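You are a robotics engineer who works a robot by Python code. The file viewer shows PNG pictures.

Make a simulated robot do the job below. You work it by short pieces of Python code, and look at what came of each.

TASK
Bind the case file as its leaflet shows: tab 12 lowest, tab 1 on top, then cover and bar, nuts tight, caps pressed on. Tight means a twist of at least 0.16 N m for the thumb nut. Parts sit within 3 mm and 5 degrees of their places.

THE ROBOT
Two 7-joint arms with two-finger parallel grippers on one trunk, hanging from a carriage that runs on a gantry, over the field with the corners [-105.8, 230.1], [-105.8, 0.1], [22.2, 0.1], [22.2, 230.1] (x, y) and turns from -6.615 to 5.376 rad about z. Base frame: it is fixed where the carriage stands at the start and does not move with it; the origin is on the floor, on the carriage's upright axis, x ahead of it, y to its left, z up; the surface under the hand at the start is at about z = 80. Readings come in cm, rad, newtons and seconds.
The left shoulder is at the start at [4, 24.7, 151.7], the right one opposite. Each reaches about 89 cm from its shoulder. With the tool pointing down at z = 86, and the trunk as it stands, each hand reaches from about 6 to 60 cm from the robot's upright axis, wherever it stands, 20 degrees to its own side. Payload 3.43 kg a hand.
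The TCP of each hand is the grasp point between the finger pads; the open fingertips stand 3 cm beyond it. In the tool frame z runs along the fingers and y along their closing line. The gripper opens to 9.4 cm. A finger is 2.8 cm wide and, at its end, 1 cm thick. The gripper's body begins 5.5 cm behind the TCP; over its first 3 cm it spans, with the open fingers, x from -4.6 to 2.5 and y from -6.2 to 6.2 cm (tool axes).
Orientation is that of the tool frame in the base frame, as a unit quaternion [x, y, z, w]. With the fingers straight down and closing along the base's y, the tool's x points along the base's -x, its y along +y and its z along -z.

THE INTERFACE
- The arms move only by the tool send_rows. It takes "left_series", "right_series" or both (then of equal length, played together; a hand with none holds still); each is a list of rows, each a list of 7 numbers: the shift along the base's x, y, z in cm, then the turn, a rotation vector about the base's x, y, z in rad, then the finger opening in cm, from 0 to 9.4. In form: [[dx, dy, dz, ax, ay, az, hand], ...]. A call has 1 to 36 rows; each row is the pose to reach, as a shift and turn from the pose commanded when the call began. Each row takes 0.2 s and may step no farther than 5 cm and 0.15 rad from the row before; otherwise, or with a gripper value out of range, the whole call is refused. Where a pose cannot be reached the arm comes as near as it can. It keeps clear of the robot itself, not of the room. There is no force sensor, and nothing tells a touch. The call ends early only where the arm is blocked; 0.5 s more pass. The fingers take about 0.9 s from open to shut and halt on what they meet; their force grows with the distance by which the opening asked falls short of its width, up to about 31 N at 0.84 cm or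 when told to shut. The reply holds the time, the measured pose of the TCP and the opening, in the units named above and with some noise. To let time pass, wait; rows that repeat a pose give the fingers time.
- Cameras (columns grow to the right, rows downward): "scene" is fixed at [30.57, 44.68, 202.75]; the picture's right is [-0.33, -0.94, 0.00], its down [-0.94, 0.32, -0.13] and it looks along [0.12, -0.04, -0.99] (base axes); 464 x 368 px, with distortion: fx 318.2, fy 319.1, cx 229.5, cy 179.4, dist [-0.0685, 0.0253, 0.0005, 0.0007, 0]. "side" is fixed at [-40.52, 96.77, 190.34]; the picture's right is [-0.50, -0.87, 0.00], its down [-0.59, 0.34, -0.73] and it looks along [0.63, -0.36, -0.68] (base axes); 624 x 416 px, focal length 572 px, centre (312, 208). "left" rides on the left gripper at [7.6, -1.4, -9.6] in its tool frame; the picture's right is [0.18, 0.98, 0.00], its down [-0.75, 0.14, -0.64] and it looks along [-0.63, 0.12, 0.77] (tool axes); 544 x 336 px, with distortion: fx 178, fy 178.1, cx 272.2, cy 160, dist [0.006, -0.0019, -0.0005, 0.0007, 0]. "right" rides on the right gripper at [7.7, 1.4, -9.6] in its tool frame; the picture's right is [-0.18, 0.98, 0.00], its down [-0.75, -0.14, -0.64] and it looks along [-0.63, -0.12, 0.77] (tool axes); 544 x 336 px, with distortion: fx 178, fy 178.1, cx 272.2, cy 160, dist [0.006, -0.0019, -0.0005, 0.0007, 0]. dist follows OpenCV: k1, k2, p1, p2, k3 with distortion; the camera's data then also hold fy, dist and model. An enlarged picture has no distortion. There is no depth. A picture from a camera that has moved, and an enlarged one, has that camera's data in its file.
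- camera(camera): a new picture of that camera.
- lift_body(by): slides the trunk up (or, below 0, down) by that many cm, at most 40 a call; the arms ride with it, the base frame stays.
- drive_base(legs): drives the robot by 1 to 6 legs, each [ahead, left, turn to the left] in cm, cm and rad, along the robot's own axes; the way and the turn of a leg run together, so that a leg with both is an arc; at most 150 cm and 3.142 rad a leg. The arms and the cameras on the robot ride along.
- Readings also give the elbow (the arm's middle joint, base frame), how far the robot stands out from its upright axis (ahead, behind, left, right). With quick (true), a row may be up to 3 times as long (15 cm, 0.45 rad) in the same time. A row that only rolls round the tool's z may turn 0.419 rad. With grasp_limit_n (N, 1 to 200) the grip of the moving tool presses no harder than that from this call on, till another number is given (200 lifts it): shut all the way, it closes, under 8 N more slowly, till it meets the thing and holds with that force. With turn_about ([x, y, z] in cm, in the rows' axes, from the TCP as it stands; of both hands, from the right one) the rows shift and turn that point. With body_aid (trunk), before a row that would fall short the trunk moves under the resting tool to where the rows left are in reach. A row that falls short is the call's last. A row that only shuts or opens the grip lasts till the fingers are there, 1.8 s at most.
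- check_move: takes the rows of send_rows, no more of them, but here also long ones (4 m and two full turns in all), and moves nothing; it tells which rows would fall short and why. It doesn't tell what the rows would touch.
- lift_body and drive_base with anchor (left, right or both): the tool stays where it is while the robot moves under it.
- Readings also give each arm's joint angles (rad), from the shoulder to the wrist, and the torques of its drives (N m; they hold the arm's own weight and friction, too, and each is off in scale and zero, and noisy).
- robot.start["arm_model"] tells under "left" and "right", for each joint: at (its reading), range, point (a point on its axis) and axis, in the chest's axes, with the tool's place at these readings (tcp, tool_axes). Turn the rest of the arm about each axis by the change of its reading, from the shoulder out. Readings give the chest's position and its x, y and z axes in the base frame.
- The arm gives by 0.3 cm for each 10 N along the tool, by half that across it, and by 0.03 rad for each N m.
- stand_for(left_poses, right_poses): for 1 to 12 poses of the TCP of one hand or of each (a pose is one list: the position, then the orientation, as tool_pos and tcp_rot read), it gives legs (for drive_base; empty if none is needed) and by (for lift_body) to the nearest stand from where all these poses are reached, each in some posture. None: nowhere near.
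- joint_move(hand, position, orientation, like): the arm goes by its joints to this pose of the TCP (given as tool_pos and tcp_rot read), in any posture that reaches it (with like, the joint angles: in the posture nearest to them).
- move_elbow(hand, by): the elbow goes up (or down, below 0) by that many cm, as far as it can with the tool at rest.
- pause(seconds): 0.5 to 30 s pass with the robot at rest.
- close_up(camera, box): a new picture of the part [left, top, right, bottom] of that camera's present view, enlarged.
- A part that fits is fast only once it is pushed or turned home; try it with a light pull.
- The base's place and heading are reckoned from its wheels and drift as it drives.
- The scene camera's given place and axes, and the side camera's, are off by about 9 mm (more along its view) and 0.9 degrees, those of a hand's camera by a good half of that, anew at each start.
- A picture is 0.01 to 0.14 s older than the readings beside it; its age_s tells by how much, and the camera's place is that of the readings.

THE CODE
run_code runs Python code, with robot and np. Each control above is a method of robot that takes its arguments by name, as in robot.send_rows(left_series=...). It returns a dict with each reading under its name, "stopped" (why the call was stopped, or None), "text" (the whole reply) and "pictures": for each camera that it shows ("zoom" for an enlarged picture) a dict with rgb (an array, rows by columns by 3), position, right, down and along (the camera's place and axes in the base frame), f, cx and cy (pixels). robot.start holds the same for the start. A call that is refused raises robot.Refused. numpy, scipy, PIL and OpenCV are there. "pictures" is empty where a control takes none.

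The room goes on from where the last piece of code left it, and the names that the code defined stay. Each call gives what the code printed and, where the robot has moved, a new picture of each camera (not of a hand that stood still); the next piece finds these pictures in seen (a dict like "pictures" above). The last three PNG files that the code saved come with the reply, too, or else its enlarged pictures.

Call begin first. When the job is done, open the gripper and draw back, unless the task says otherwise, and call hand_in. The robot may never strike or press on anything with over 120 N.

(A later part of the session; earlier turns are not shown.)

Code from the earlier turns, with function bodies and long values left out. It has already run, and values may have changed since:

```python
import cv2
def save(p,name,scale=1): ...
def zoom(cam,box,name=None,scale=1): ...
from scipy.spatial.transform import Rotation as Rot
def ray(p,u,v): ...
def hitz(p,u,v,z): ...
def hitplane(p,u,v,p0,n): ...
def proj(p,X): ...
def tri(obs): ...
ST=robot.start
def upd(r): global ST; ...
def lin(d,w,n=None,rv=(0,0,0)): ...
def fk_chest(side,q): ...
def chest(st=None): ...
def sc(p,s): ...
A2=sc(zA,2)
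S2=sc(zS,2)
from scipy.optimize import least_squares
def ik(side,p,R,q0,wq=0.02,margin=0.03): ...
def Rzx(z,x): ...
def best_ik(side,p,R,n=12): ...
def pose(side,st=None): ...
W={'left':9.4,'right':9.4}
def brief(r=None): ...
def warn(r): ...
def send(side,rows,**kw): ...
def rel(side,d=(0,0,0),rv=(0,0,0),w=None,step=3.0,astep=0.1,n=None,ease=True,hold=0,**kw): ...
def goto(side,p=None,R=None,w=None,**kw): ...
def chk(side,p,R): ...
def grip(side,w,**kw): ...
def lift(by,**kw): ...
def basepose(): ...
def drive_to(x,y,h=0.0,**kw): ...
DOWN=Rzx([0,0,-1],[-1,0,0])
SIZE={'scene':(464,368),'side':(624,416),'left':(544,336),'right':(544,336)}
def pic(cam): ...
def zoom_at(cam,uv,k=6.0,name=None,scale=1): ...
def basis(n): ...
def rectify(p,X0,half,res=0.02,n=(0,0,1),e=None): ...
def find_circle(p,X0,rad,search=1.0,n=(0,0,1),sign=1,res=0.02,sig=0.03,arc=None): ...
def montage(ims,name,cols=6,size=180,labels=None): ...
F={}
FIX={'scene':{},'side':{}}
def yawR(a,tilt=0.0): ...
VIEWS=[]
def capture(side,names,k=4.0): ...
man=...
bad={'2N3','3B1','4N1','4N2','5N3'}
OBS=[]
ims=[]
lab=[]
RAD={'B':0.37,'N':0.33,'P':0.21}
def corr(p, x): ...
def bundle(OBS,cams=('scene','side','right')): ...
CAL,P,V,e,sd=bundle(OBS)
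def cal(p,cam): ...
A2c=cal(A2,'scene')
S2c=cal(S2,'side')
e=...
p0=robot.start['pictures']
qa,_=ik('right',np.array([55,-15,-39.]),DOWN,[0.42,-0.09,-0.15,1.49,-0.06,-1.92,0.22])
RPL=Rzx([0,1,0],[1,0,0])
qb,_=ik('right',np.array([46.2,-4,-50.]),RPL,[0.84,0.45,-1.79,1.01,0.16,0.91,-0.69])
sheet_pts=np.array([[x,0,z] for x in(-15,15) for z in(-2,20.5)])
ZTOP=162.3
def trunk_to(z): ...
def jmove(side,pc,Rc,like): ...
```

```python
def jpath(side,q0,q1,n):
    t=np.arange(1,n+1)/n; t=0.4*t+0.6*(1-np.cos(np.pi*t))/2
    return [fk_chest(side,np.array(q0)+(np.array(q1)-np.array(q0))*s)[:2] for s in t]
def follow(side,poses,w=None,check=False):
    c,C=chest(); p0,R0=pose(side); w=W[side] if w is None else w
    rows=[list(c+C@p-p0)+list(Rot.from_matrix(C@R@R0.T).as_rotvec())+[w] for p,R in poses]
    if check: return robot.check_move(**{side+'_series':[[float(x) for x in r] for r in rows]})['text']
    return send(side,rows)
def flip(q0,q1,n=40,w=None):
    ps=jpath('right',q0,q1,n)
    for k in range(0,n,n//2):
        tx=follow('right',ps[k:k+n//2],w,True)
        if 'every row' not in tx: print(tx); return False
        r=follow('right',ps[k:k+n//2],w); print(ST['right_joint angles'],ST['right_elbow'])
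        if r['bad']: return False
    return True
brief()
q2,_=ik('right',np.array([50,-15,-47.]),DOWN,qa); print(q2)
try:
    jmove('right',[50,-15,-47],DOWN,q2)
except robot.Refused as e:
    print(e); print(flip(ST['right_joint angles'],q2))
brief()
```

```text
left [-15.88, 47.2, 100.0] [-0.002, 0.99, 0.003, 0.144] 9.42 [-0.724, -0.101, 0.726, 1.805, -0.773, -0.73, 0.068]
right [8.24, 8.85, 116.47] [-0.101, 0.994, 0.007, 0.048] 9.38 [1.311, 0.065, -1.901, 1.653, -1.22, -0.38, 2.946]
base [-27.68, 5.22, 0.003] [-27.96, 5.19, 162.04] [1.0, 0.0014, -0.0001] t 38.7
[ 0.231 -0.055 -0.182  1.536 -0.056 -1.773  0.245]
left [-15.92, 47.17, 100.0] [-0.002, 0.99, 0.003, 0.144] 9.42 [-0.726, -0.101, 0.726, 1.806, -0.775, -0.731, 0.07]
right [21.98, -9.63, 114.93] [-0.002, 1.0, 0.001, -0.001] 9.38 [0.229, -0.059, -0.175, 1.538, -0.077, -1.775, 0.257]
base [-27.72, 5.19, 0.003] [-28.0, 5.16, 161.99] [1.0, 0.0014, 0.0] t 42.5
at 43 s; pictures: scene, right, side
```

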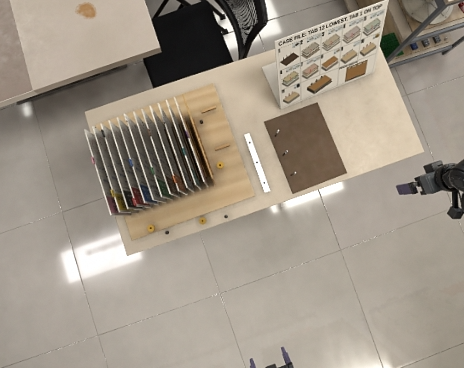

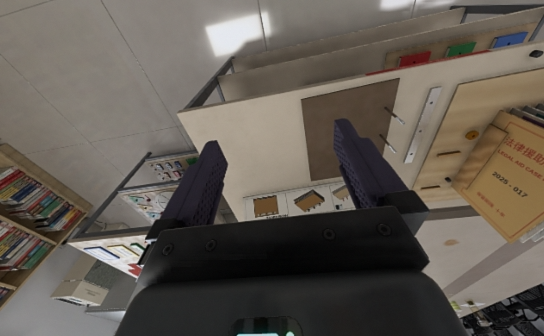

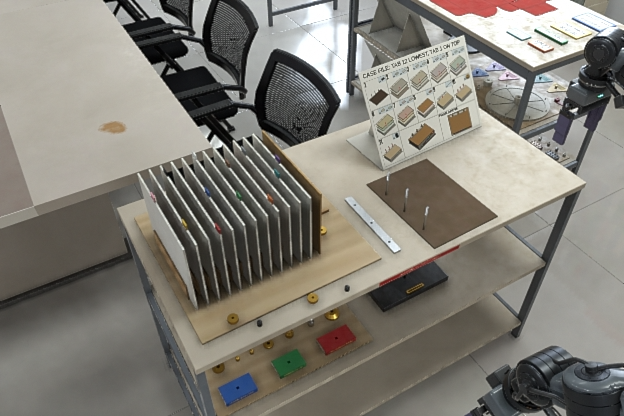

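```python
PICKC=np.array([56.5,-15,-38.])
qa,_=ik('right',PICKC,DOWN,qa); print(qa)
c,C=chest(); r=goto('right',c+C@PICKC,C@DOWN); brief()
print(flip(qa,qb)); brief()
save(pic('scene'),'a.png',1.5)
print(flip(qb,qa)); brief()
```

```text
[ 0.472 -0.093 -0.139  1.445 -0.056 -1.926  0.219]
left [-15.93, 47.16, 100.0] [-0.002, 0.99, 0.003, 0.144] 9.42 [-0.724, -0.101, 0.726, 1.805, -0.773, -0.73, 0.068]
right [28.48, -10.01, 124.0] [-0.002, 1.0, 0.001, -0.002] 9.38 [0.478, -0.162, 0.014, 1.428, -0.421, -1.941, 0.454]
base [-27.72, 5.19, 0.003] [-28.0, 5.16, 162.05] [1.0, 0.0014, 0.0] t 44.4
[0.777, 0.269, -1.255, 1.171, 0.155, -0.442, 0.091] [0.26, -25.68, 138.6]
[0.744, 0.415, -1.791, 0.864, 0.447, 1.096, -0.513] [-2.6, -30.49, 137.89]
True
left [-15.92, 47.17, 100.01] [-0.002, 0.99, 0.003, 0.144] 9.42 [-0.724, -0.101, 0.726, 1.803, -0.771, -0.73, 0.066]
right [18.17, 1.28, 112.1] [-0.706, -0.001, 0.003, 0.708] 9.38 [0.744, 0.415, -1.791, 0.864, 0.447, 1.096, -0.513]
base [-27.72, 5.19, 0.003] [-28.01, 5.19, 162.2] [1.0, 0.0014, 0.0001] t 54.1
[0.796, 0.278, -1.274, 1.178, 0.14, -0.449, 0.12] [0.73, -25.79, 139.09]
[0.48, -0.168, 0.016, 1.426, -0.436, -1.941, 0.476] [-5.77, -14.45, 133.98]
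True
left [-15.92, 47.17, 100.01] [-0.002, 0.99, 0.003, 0.144] 9.42 [-0.724, -0.101, 0.726, 1.803, -0.771, -0.73, 0.068]
right [28.5, -9.67, 124.16] [0.001, 1.0, 0.001, 0.001] 9.38 [0.48, -0.168, 0.016, 1.426, -0.436, -1.941, 0.476]
base [-27.72, 5.19, 0.003] [-28.02, 5.19, 162.18] [1.0, 0.0014, 0.0] t 62.9
at 63 s; pictures: scene, right, side, a.png
```

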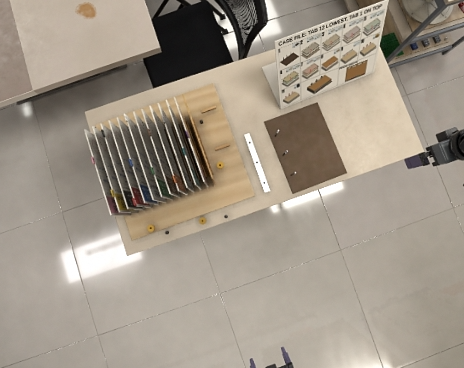

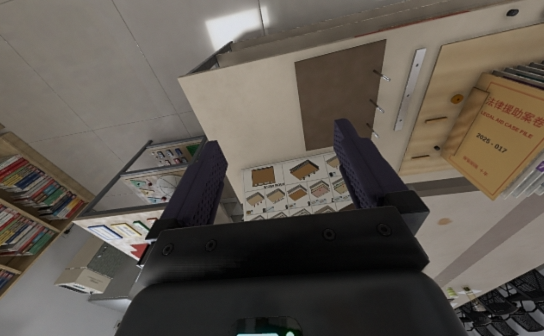

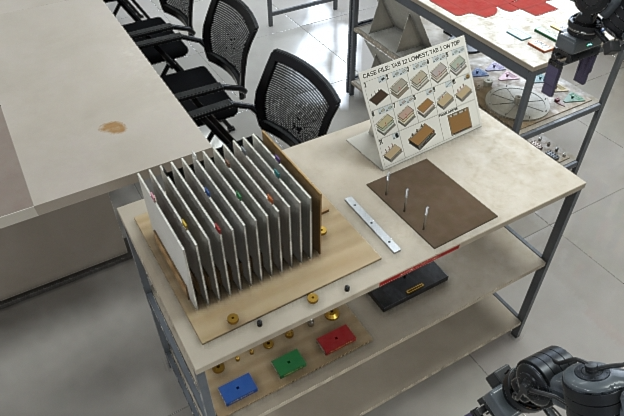

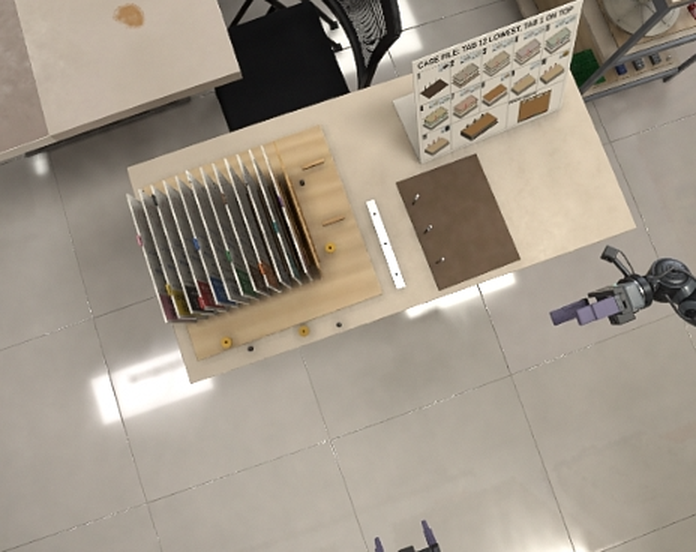

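```python
def ortho(cam,x0,x1,y0,y1,z,res=0.05,k=4.0,p=None):
    # top-down mosaic: picture up = +x, picture left = +y
    p=p or cal(pic(cam),cam)
    xs=np.arange(x1,x0,-res); ys=np.arange(y1,y0,-res)
    G=np.stack(np.broadcast_arrays(xs[:,None],ys[None,:],np.full((1,1),float(z))),-1).reshape(-1,3)
    uv=proj(p,G); w,h=SIZE[cam]; bw,bh=w/k*0.85,h/k*0.85
    u0,v0=np.maximum(uv.min(0),0); u1,v1=np.minimum(uv.max(0),[w,h])
    nu,nv=int(np.ceil((u1-u0)/bw)),int(np.ceil((v1-v0)/bh))
    out=np.zeros((len(G),3),np.uint8); done=np.zeros(len(G),bool)
    for i in range(nu):
        for j in range(nv):
            cu,cv_=u0+(i+.5)*(u1-u0)/nu,v0+(j+.5)*(v1-v0)/nv
            m=(np.abs(uv[:,0]-cu)<=(u1-u0)/nu/2+.5)&(np.abs(uv[:,1]-cv_)<=(v1-v0)/nv/2+.5)&~done
            if not m.any(): continue
            zz=cal(zoom_at(cam,(cu,cv_),k),cam); q=proj(zz,G).astype(np.float32).reshape(len(xs),len(ys),2)
            im=cv2.remap(zz['rgb'],q[...,0],q[...,1],cv2.INTER_CUBIC).reshape(-1,3); out[m]=im[m]; done|=m
    return out.reshape(len(xs),len(ys),3),xs,ys
def grid(im,xs,ys,step=5):
    im=im.copy(); res=xs[0]-xs[1]
    for x in np.arange(np.ceil(xs[-1]/step)*step,xs[0],step):
        r=int(round((xs[0]-x)/res)); cv2.line(im,(0,r),(14,r),(255,0,0),1); cv2.putText(im,f'{x:g}',(16,r+4),cv2.FONT_HERSHEY_SIMPLEX,0.4,(255,0,0),1)
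    for y in np.arange(np.ceil(ys[-1]/step)*step,ys[0],step):
        c=int(round((ys[0]-y)/res)); cv2.line(im,(c,0),(c,14),(255,0,0),1); cv2.putText(im,f'{y:g}',(c-8,26),cv2.FONT_HERSHEY_SIMPLEX,0.4,(255,0,0),1)
    return im
im,xs,ys=ortho('scene',41,76,42,83,101.85,0.04)
save(grid(im,xs,ys),'a.png')
from scipy.signal import find_peaks
from scipy.ndimage import uniform_filter1d
for x in (46,58,71):
    r=int((xs[0]-x)/0.04); pr=uniform_filter1d(im[r-20:r+20].astype(float).mean((0,2)),11)
    pk,_=find_peaks(pr,distance=50,prominence=15); print(x,ys[pk].round(2))
```

```text
46 [79.76 76.88 74.04 71.16 68.36 65.52 62.64 59.8  56.96 54.12 51.28 48.44 45.56]
58 [79.92 77.04 74.2  71.36 68.36 65.68 62.8  59.96 57.12 54.28 51.44 48.56 45.68]
71 [80.08 77.24 74.08 71.52 68.72 65.84 63.   60.16 57.28 54.44 51.6  48.72]
at 63 s; pictures: a.png
```

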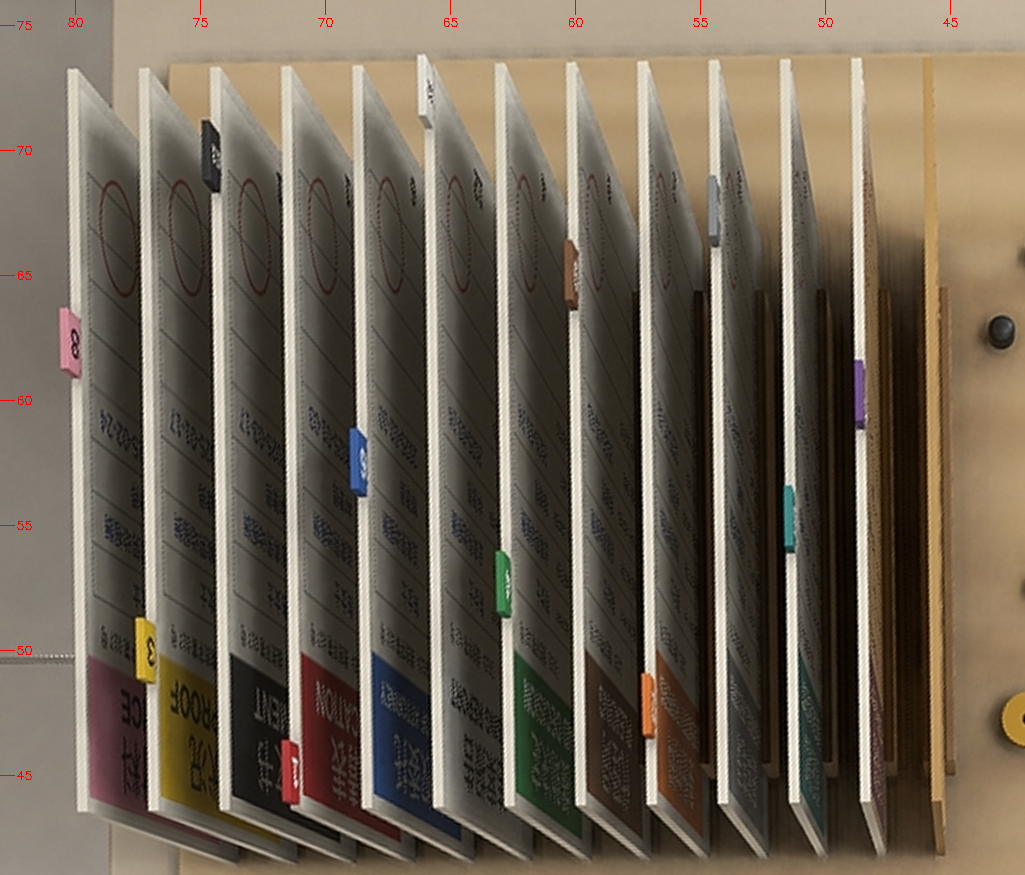

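```python
ORDER=[8,3,11,1,6,12,4,9,2,10,5,7,0]
RY=0.013
SH={n:np.array([58.4+0.035*i,79.92-2.849*i,101.85]) for i,n in enumerate(ORDER)}
RPICK=Rot.from_rotvec([0,0,RY]).as_matrix()@DOWN
s=SH[12]
drive_to(s[0]-PICKC[0],s[1]-PICKC[1]); 
lift(108-ST['right_tool_pos'][2])
goto('right',[s[0],s[1],108],RPICK); brief()
def rack_view(s,name='a.png'):
    im,xs,ys=ortho('right',s[0]-8,s[0]+17,s[1]-8,s[1]+8,s[2],0.025,k=2.5)
    save(grid(im,xs,ys,2),name); return im,xs,ys
im,xs,ys=rack_view(s)
```

```text
left [14.36, 124.79, 83.83] [-0.001, 0.99, 0.003, 0.144] 9.42 [-0.724, -0.099, 0.726, 1.801, -0.77, -0.73, 0.066]
right [58.61, 65.45, 108.01] [-0.006, 1.0, 0.0, 0.002] 9.38 [0.511, -0.204, 0.176, 1.396, -0.728, -1.972, 0.613]
base [2.41, 82.85, -0.004] [2.07, 82.71, 146.05] [1.0, -0.0018, 0.0] t 71.7
at 72 s; pictures: scene, right, left, side, a.png
```

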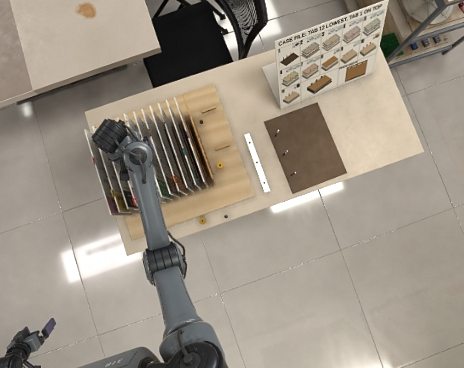

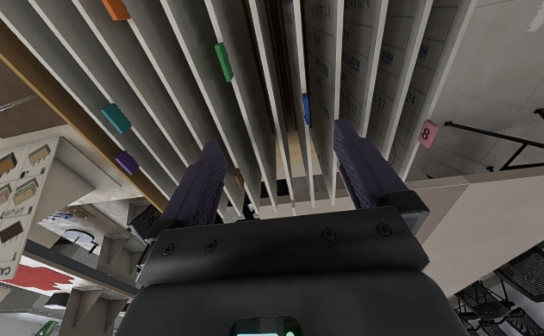

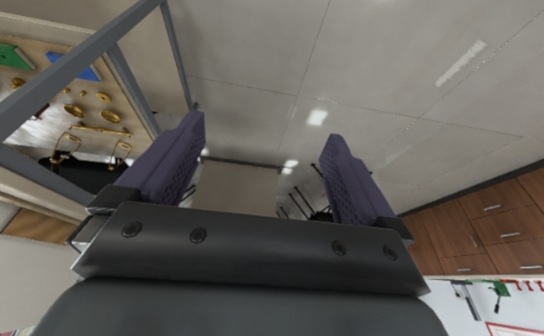

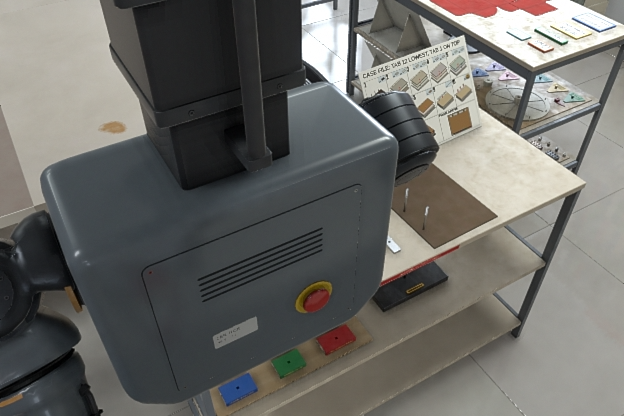

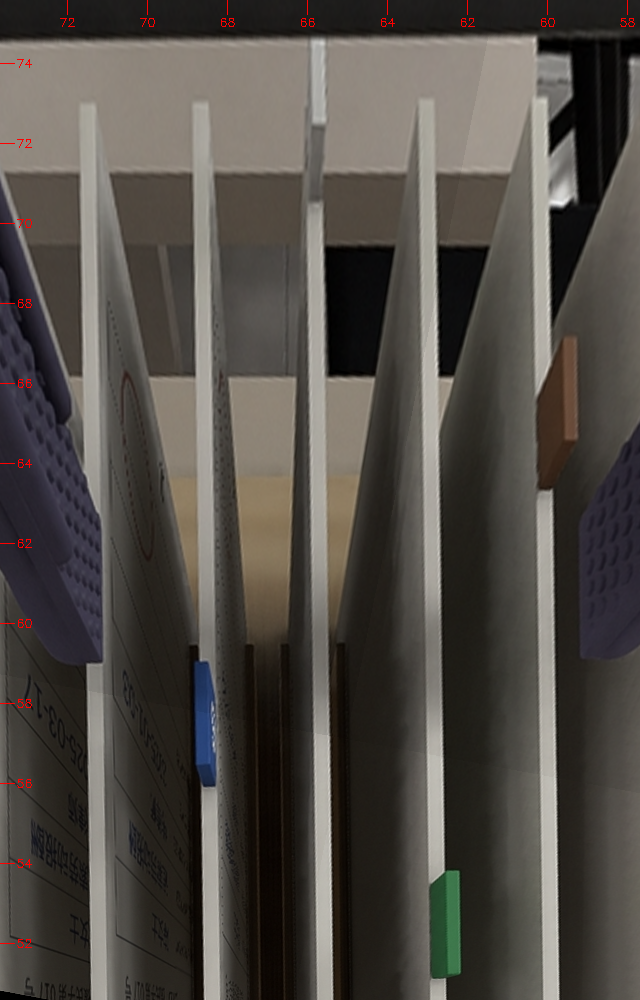

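```python
def settle(side,p,R,tol=0.06,atol=0.003,n=3):
    for i in range(n):
        p0,R0=pose(side)
        if np.abs(np.array(p)-p0).max()<tol and np.linalg.norm(Rot.from_matrix(R@R0.T).as_rotvec())<atol: break
        r=goto(side,p,R,hold=1)
        if r['bad']: return False
    return True
grip('right',1.35)
settle('right',[s[0],s[1],107],RPICK); brief()
z=zoom('right',[190,60,370,220],'a.png',1.5)
lift(-3.5); brief()
z=zoom('right',[190,60,370,220],'b.png',1.5)
```

```text
left [14.36, 124.8, 83.83] [-0.001, 0.99, 0.003, 0.144] 9.42 [-0.723, -0.101, 0.726, 1.799, -0.77, -0.728, 0.065]
right [58.66, 65.46, 107.0] [-0.011, 1.0, -0.001, -0.004] 1.41 [0.508, -0.194, 0.169, 1.372, -0.724, -1.953, 0.611]
base [2.41, 82.85, -0.004] [2.06, 82.72, 146.05] [1.0, -0.0018, -0.0001] t 75.2
left [14.39, 124.78, 80.39] [0.001, 0.99, 0.003, 0.144] 9.42 [-0.723, -0.099, 0.723, 1.796, -0.764, -0.726, 0.061]
right [58.66, 65.44, 103.53] [-0.011, 1.0, -0.001, -0.004] 1.41 [0.508, -0.194, 0.171, 1.368, -0.733, -1.95, 0.618]
base [2.41, 82.85, -0.004] [2.16, 82.72, 142.66] [1.0, -0.0018, 0.0] t 76.3
at 76 s; pictures: scene, right, left, side, a.png, b.png
```

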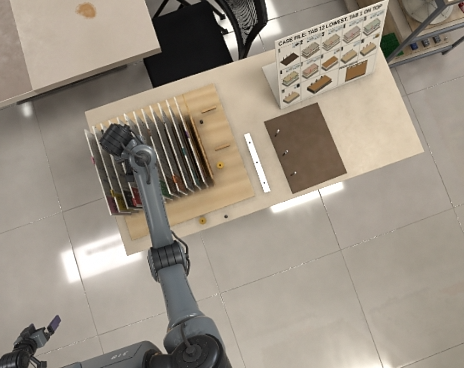

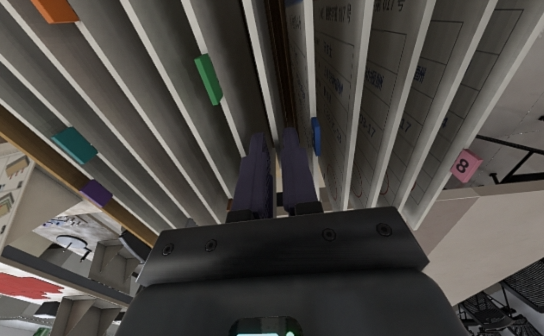

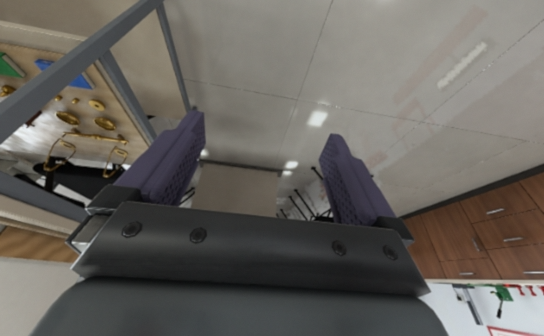

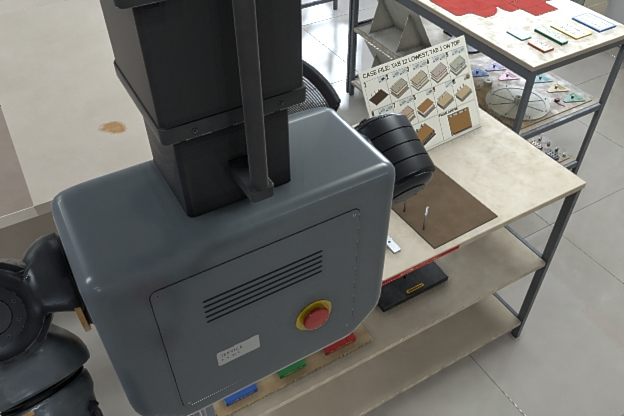

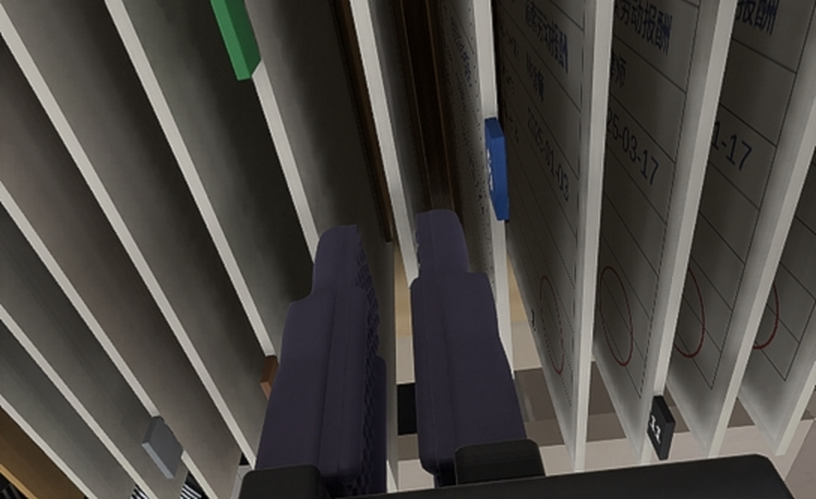

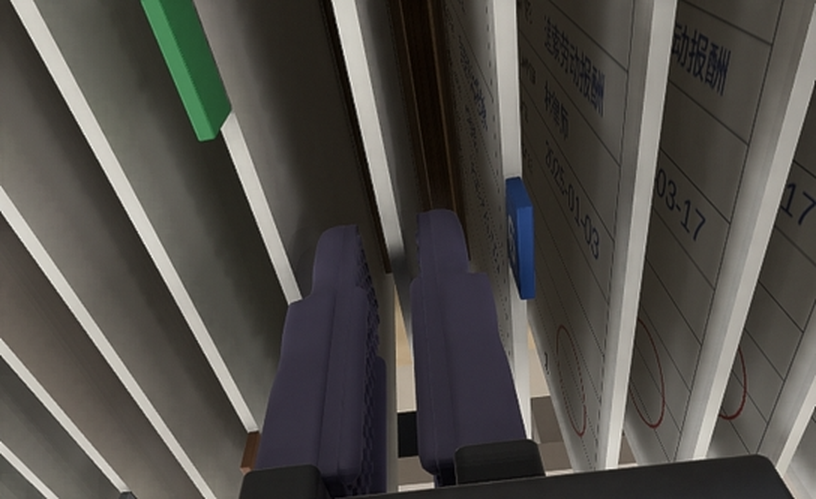

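```python
lift(5)
def show(side='right'):
    p,R=pose(side); print(p,Rot.from_matrix(R@DOWN.T).as_rotvec().round(3),ST[side+'_joint angles'],ST['chest position'])
show()
for d in ([0,.2,0],[0,.2,0],[0,.2,0],[0,-.2,0],[0,-.2,0],[0,-.2,0],[0,1,0],[0,-1,0],[0,0,0],[0,0,0]):
    rel('right',d,hold=2); print(d,end=' '); show()
```

```text
[ 58.63  65.48 108.5 ] [-0.002  0.008  0.022] [0.506, -0.192, 0.164, 1.372, -0.717, -1.951, 0.606] [2.09, 82.74, 147.46]
[0, 0.2, 0] [ 58.57  65.74 108.44] [-0.002  0.008  0.022] [0.506, -0.194, 0.161, 1.374, -0.716, -1.951, 0.609] [2.1, 82.74, 147.47]
[0, 0.2, 0] [ 58.68  65.93 108.65] [-0.002  0.008  0.022] [0.508, -0.194, 0.155, 1.368, -0.714, -1.95, 0.613] [2.1, 82.74, 147.47]
[0, 0.2, 0] [ 58.68  66.12 108.5 ] [-0.002  0.008  0.022] [0.506, -0.195, 0.152, 1.368, -0.712, -1.95, 0.614] [2.1, 82.74, 147.47]
[0, -0.2, 0] [ 58.66  65.89 108.56] [-0.002  0.008  0.022] [0.508, -0.194, 0.155, 1.37, -0.714, -1.95, 0.611] [2.1, 82.74, 147.47]
[0, -0.2, 0] [ 58.63  65.71 108.53] [-0.002  0.008  0.022] [0.506, -0.194, 0.159, 1.374, -0.714, -1.951, 0.607] [2.1, 82.74, 147.47]
[0, -0.2, 0] [ 58.63  65.52 108.43] [-0.002  0.008  0.022] [0.506, -0.19, 0.164, 1.374, -0.714, -1.951, 0.602] [2.1, 82.74, 147.47]
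[0, 1, 0] [ 58.61  66.47 108.41] [-0.002  0.008  0.022] [0.506, -0.197, 0.143, 1.368, -0.707, -1.948, 0.618] [2.1, 82.73, 147.47]
[0, -1, 0] [ 58.58  65.47 108.54] [-0.002  0.008  0.022] [0.504, -0.192, 0.162, 1.377, -0.71, -1.953, 0.599] [2.1, 82.75, 147.47]
[0, 0, 0] [ 58.58  65.46 108.54] [-0.002  0.008  0.022] [0.504, -0.192, 0.162, 1.377, -0.71, -1.953, 0.599] [2.1, 82.74, 147.47]
[0, 0, 0] [ 58.59  65.46 108.54] [-0.002  0.008  0.022] [0.504, -0.192, 0.162, 1.377, -0.71, -1.953, 0.599] [2.1, 82.74, 147.47]
at 85 s; pictures: scene, right, left, side
```

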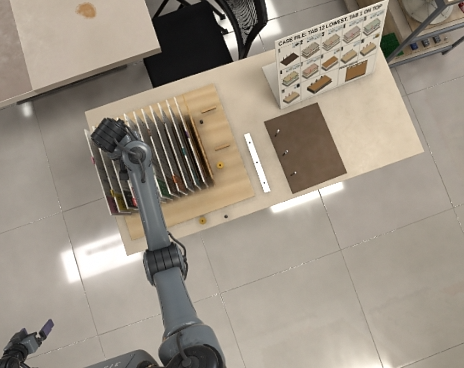

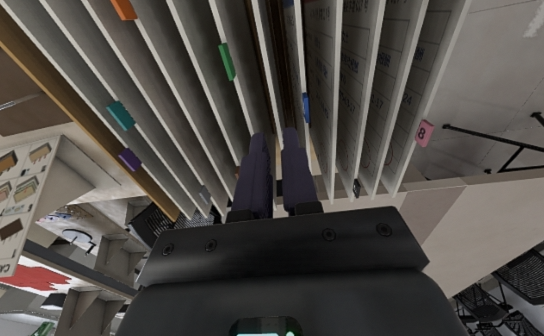

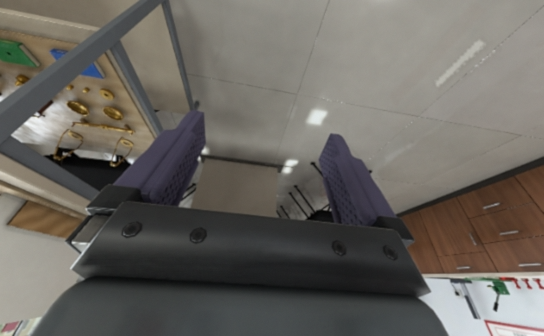

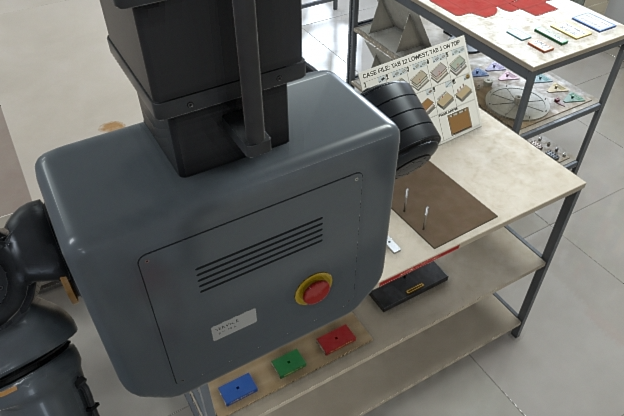

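```python
print(s)
for rv in ([0,-.004,0],[0,-.004,0],[0,-.004,0],[0,.004,0],[0,0,-.004],[0,0,-.004],[0,0,-.004],[0,0,.004],[.004,0,0],[.004,0,0],[-.004,0,0],[-.004,0,0]):
    rel('right',rv=rv,hold=2); print(rv,end=' '); show()
for i in range(3):
    p0,R0=pose('right'); print(np.array([s[0],s[1],107])-p0,Rot.from_matrix(RPICK@R0.T).as_rotvec())
    goto('right',[s[0],s[1],107],RPICK,hold=2); show()
```

```text
[ 58.575  65.675 101.85 ]
[0, -0.004, 0] [ 58.62  65.46 108.52] [-0.002 -0.002  0.02 ] [0.499, -0.188, 0.157, 1.382, -0.712, -1.946, 0.602] [2.11, 82.74, 147.47]
[0, -0.004, 0] [ 58.61  65.45 108.53] [-0.004 -0.002  0.02 ] [0.499, -0.188, 0.157, 1.382, -0.712, -1.946, 0.602] [2.1, 82.74, 147.47]
[0, -0.004, 0] [ 58.81  65.34 108.42] [-0.002 -0.002  0.02 ] [0.503, -0.187, 0.155, 1.379, -0.71, -1.944, 0.602] [2.1, 82.74, 147.47]
[0, 0.004, 0] [ 58.8   65.34 108.41] [-0.004 -0.002  0.02 ] [0.503, -0.187, 0.155, 1.379, -0.71, -1.944, 0.602] [2.1, 82.74, 147.47]
[0, 0, -0.004] [ 58.66  65.25 108.43] [-0.004 -0.002  0.012] [0.499, -0.187, 0.155, 1.384, -0.707, -1.946, 0.609] [2.1, 82.74, 147.47]
[0, 0, -0.004] [ 58.67  65.25 108.44] [-0.004 -0.002  0.012] [0.499, -0.187, 0.155, 1.384, -0.707, -1.944, 0.609] [2.1, 82.74, 147.47]
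[0, 0, -0.004] [ 58.67  65.26 108.44] [-0.004 -0.002  0.004] [0.499, -0.187, 0.154, 1.384, -0.703, -1.944, 0.614] [2.1, 82.74, 147.47]
[0, 0, 0.004] [ 58.66  65.24 108.43] [0.    0.    0.012] [0.499, -0.187, 0.154, 1.384, -0.707, -1.944, 0.609] [2.1, 82.74, 147.47]
[0.004, 0, 0] [ 58.67  65.25 108.44] [0.    0.    0.012] [0.499, -0.187, 0.154, 1.384, -0.707, -1.944, 0.609] [2.1, 82.74, 147.47]
[0.004, 0, 0] [ 58.66  65.23 108.43] [ 0.006 -0.006  0.014] [0.497, -0.19, 0.162, 1.388, -0.707, -1.943, 0.602] [2.1, 82.74, 147.47]
[-0.004, 0, 0] [ 58.66  65.23 108.43] [ 0.006 -0.006  0.014] [0.497, -0.19, 0.162, 1.388, -0.707, -1.943, 0.602] [2.1, 82.74, 147.47]
[-0.004, 0, 0] [ 58.66  65.24 108.43] [-0.004 -0.002  0.012] [0.499, -0.187, 0.154, 1.384, -0.705, -1.944, 0.607] [2.1, 82.74, 147.47]
[-0.085  0.435 -1.43 ] [0.004 0.002 0.001]
[ 58.51  65.89 106.97] [-0.004 -0.002  0.012] [0.487, -0.171, 0.127, 1.358, -0.702, -1.902, 0.627] [2.11, 82.74, 147.47]
[ 0.065 -0.215  0.03 ] [0.004 0.002 0.001]
[ 58.49  65.52 106.91] [ 0.004 -0.002  0.014] [0.485, -0.173, 0.14, 1.361, -0.703, -1.901, 0.616] [2.1, 82.74, 147.47]
[0.085 0.155 0.09 ] [-0.004  0.002 -0.001]
[ 58.68  65.75 107.12] [0.002 0.004 0.012] [0.496, -0.173, 0.136, 1.349, -0.7, -1.908, 0.618] [2.09, 82.73, 147.47]
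at 95 s; pictures: scene, right, side
```

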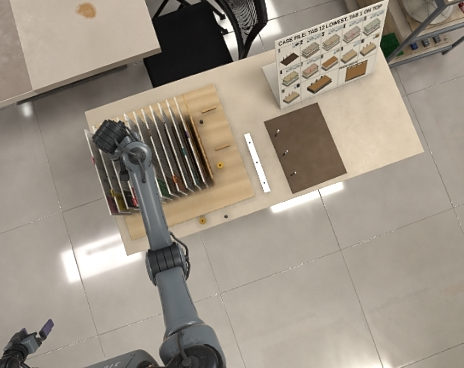

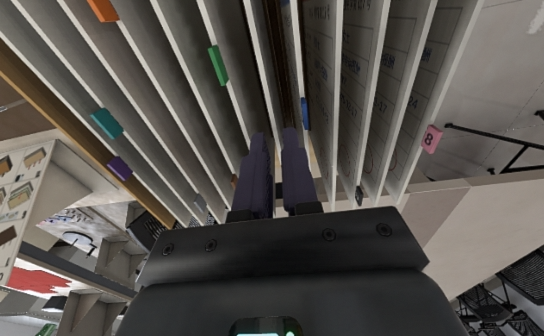

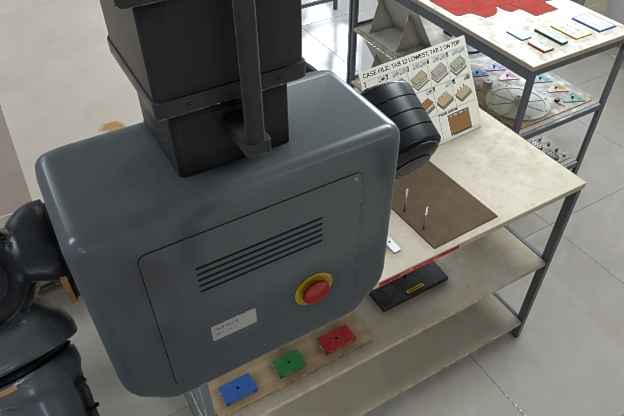

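```python
def wig(side,d=(0,0,0),rv=(0,0,0),up=(0,0,0.4),w=None,**kw):
    w=W[side] if w is None else w; d=np.array(d,float); up=np.array(up,float)
    return send(side,[list(d+up)+list(rv)+[w],list(d+up)+list(rv)+[w],list(d)+list(rv)+[w],list(d)+list(rv)+[w]],**kw)
def settle(side,p,R,tol=0.08,atol=0.004,n=4,up=(0,0,0.4)):
    p=np.array(p,float)
    if np.linalg.norm(p-pose(side)[0])>1.0 or np.linalg.norm(Rot.from_matrix(R@pose(side)[1].T).as_rotvec())>0.05:
        if goto(side,p,R)['bad']: return False
    wig(side,up=up)
    for i in range(n):
        p0,R0=pose(side); rv=Rot.from_matrix(R@R0.T).as_rotvec()
        if np.abs(p-p0).max()<tol and np.abs(rv).max()<atol: break
        if wig(side,(p-p0)*(1 if i==0 else .7),rv*(1 if i==0 else .7),up)['bad']: return False
    return True
lift(100.85-ST['right_tool_pos'][2]); show()
z=zoom('right',[190,60,370,220],'a.png',1.5)
grip('right',0); show(); print(ST['right_width'],ST['right_joint torques'])
lift(3); show(); print(ST['right_width'],ST['right_joint torques'])
z=zoom('right',[190,60,370,220],'b.png',1.5)
```

```text
[ 58.72  65.74 100.95] [0.002 0.004 0.012] [0.501, -0.18, 0.152, 1.344, -0.738, -1.913, 0.646] [2.07, 82.65, 141.16]
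[ 58.61  65.87 100.96] [0.004 0.004 0.016] [0.499, -0.178, 0.15, 1.342, -0.738, -1.911, 0.646] [2.06, 82.65, 141.15]
0.81 [18.03, -2.21, -1.71, 8.26, 0.03, 0.08, 0.08]
[ 58.61  65.85 103.87] [0.002 0.004 0.012] [0.499, -0.18, 0.148, 1.349, -0.726, -1.916, 0.635] [2.06, 82.56, 143.91]
0.81 [18.08, -2.88, -1.72, 8.69, -0.01, -0.02, 0.02]
at 98 s; pictures: scene, right, left, side, a.png, b.png
```

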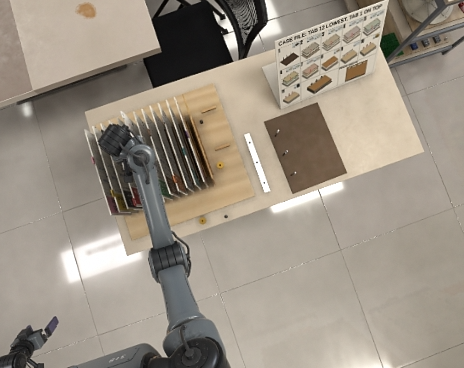

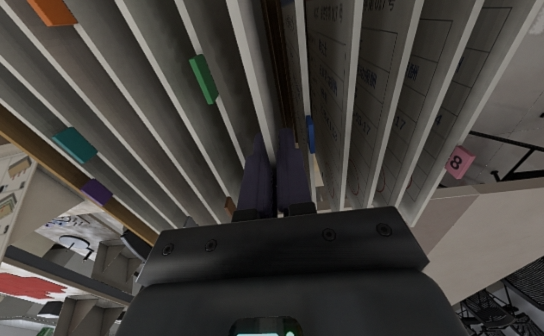

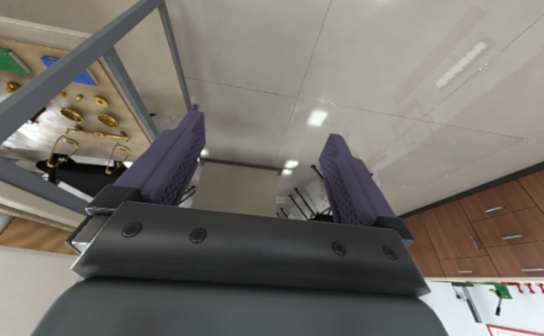

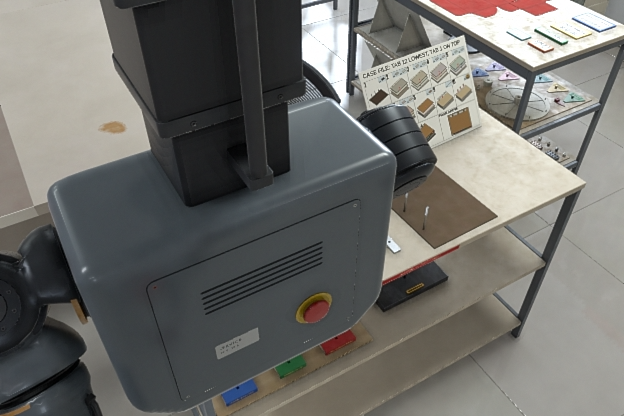

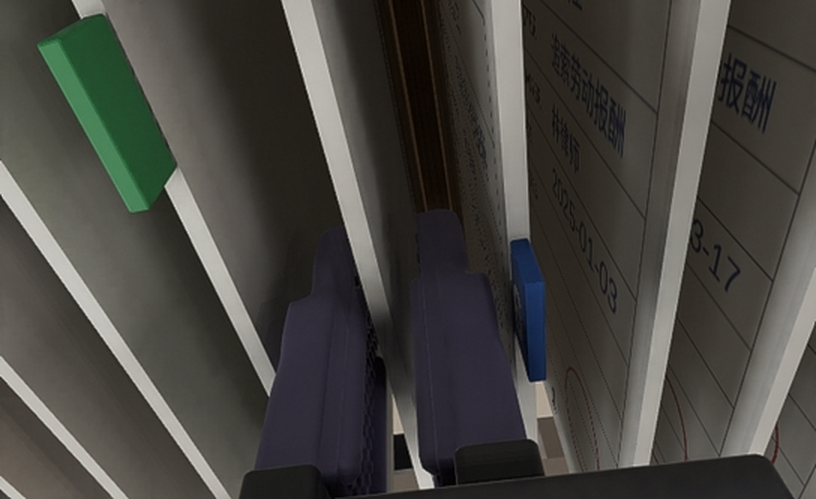

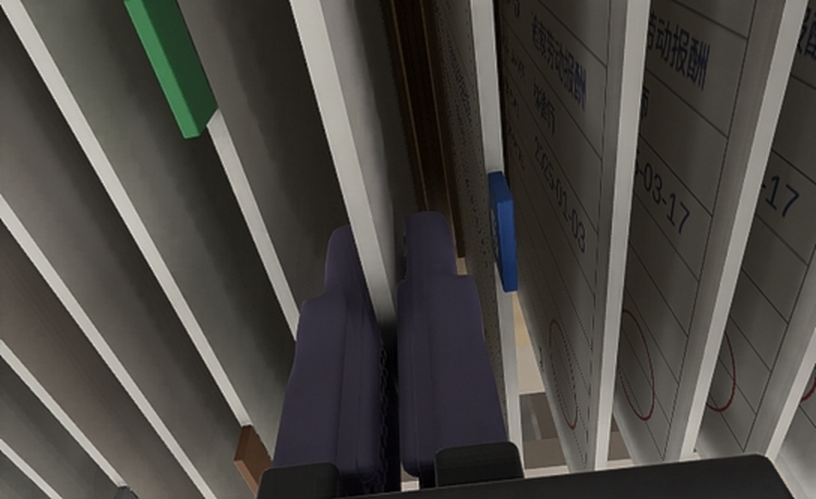

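```python
grip('left',0); print(ST['left_width'])
z=zoom('left',[225,105,315,225],'a.png',2.5)
z=zoom('right',[228,105,318,225],'b.png',2.5)
```

```text
0.0
at 100 s; pictures: scene, left, side, a.png, b.png
```

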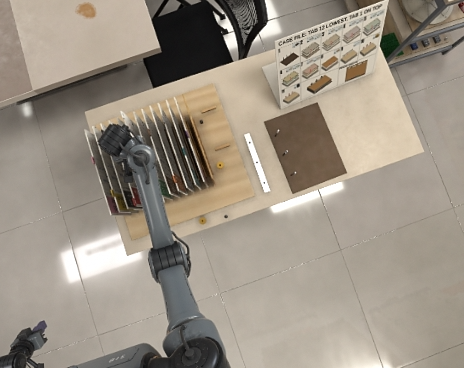

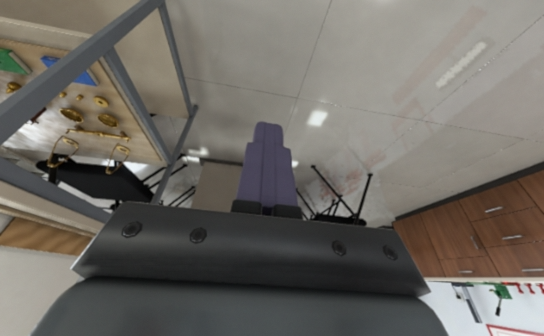

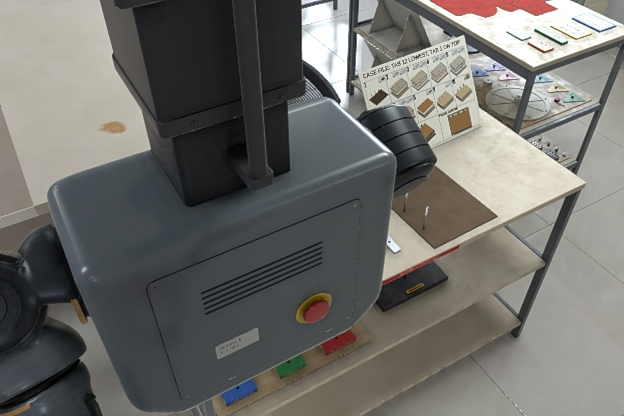

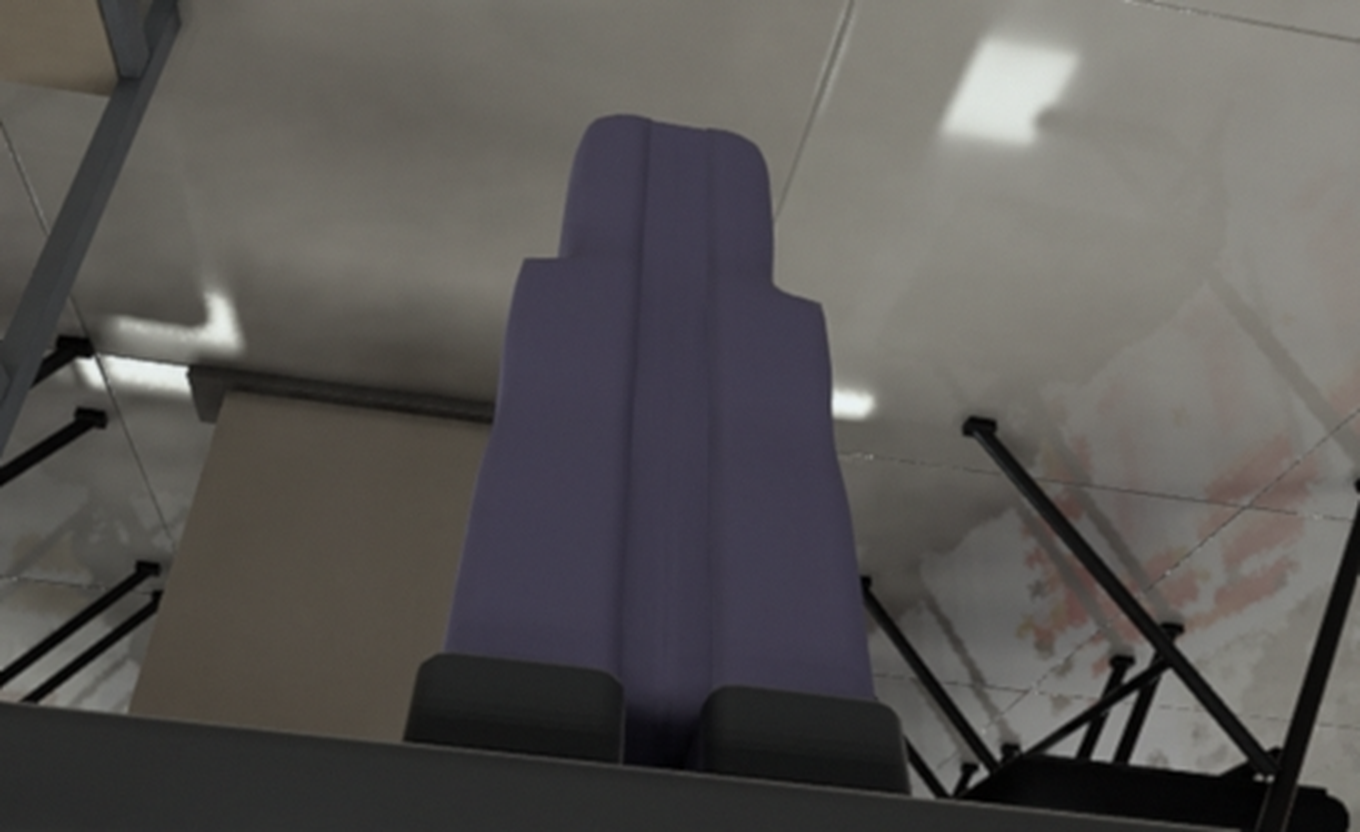

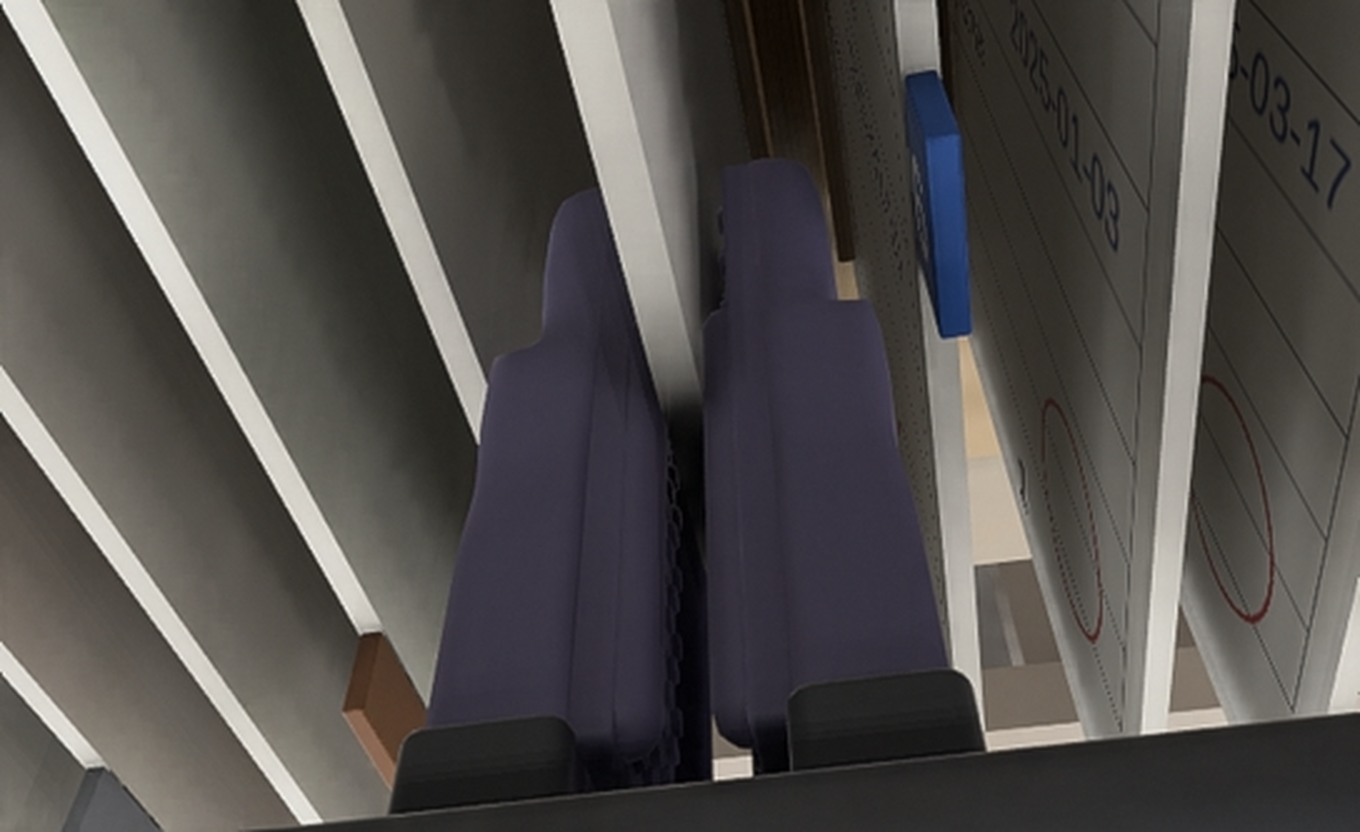

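```python
grip('left',9.4)
lift(100.98-ST['right_tool_pos'][2]); show()
grip('right',1.4); 
rel('right',[0,-0.1,102.3-ST['right_tool_pos'][2]],hold=1); show()
grip('right',0); show(); print(ST['right_width'])
lift(3); show(); print(ST['right_width'])
z=zoom('right',[228,105,318,225],'b.png',2)
```

```text
[ 58.75  65.8  100.91] [0.004 0.004 0.012] [0.499, -0.175, 0.147, 1.34, -0.733, -1.906, 0.642] [2.2, 82.6, 141.45]
[ 58.69  65.68 102.27] [0.    0.004 0.014] [0.506, -0.194, 0.164, 1.372, -0.728, -1.948, 0.625] [2.2, 82.6, 141.44]
[ 58.69  65.68 102.27] [0.    0.004 0.014] [0.506, -0.194, 0.164, 1.372, -0.728, -1.948, 0.625] [2.21, 82.6, 141.44]
0.34
[ 58.6   65.72 105.25] [0.    0.004 0.014] [0.506, -0.195, 0.168, 1.374, -0.733, -1.951, 0.627] [2.08, 82.62, 144.38]
0.34
at 106 s; pictures: scene, right, left, side, b.png
```

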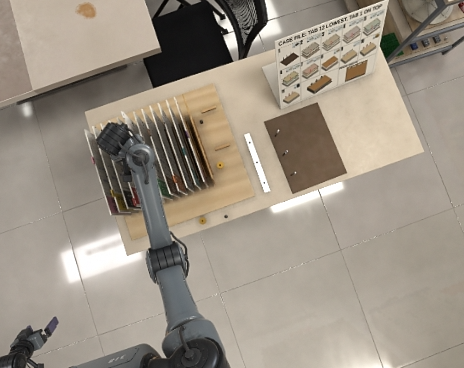

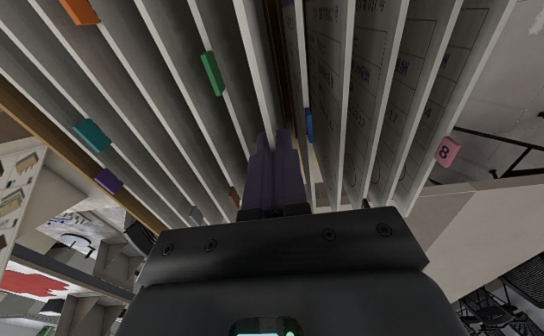

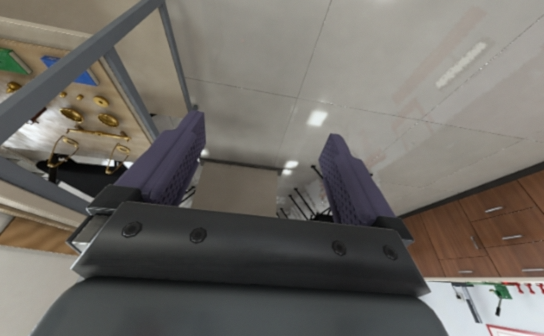

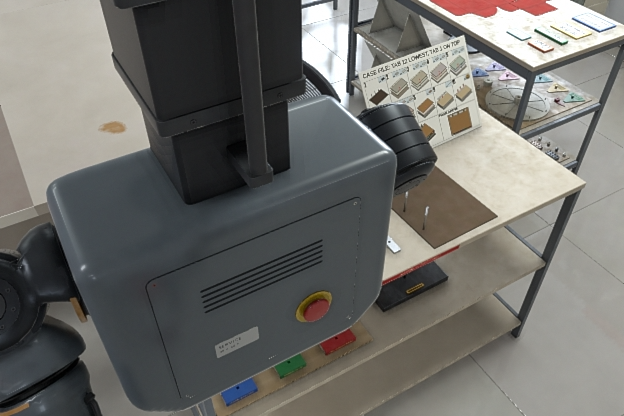

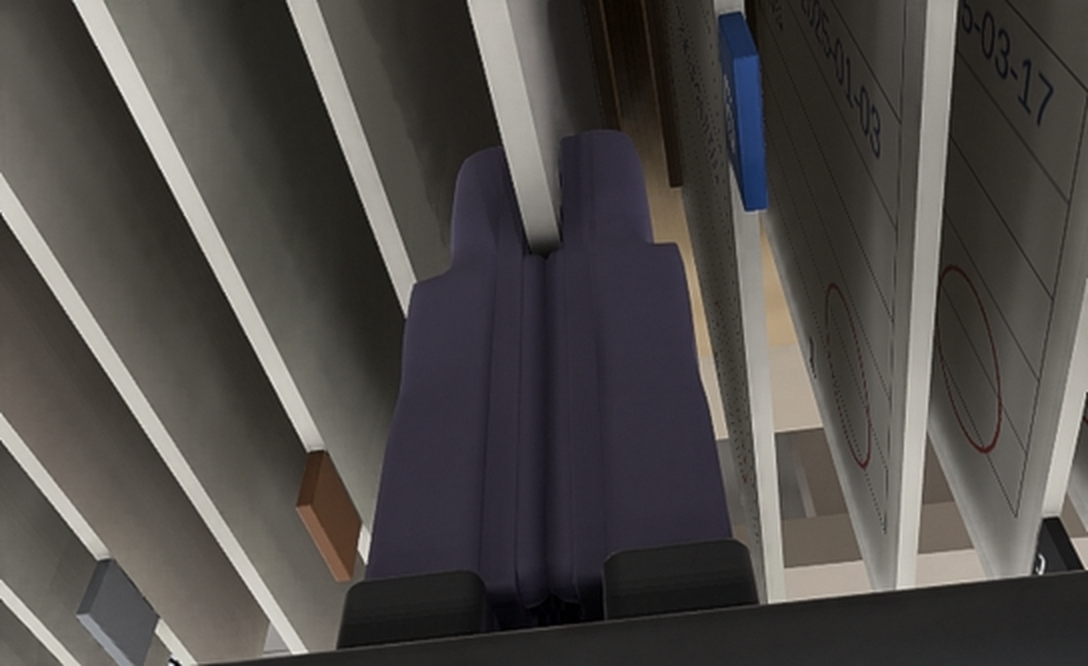

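```python
trunk_to(162.5); show()
b=basepose(); drive_to(-30,b[1]); show(); print(ST['right_width'])
save(pic('scene'),'a.png',1.5)
drive_to(-30,6); brief()
```

```text
[ 58.67  65.74 123.34] [0.    0.004 0.014] [0.508, -0.195, 0.162, 1.377, -0.717, -1.953, 0.616] [2.06, 82.63, 162.15]
[ 26.74  65.47 123.42] [0.    0.004 0.01 ] [0.508, -0.195, 0.164, 1.379, -0.717, -1.955, 0.614] [-29.85, 82.62, 162.23]
0.34
left [-17.62, 48.03, 100.31] [-0.001, 0.99, 0.003, 0.144] 9.35 [-0.728, -0.105, 0.73, 1.812, -0.778, -0.733, 0.072]
right [27.04, -10.7, 123.4] [-0.009, 1.0, 0.001, -0.001] 0.34 [0.506, -0.197, 0.164, 1.379, -0.717, -1.955, 0.614]
base [-29.58, 6.19, 0.002] [-29.61, 5.97, 162.14] [1.0, 0.0029, -0.0001] t 115.2
at 115 s; pictures: scene, right, left, side, a.png
```

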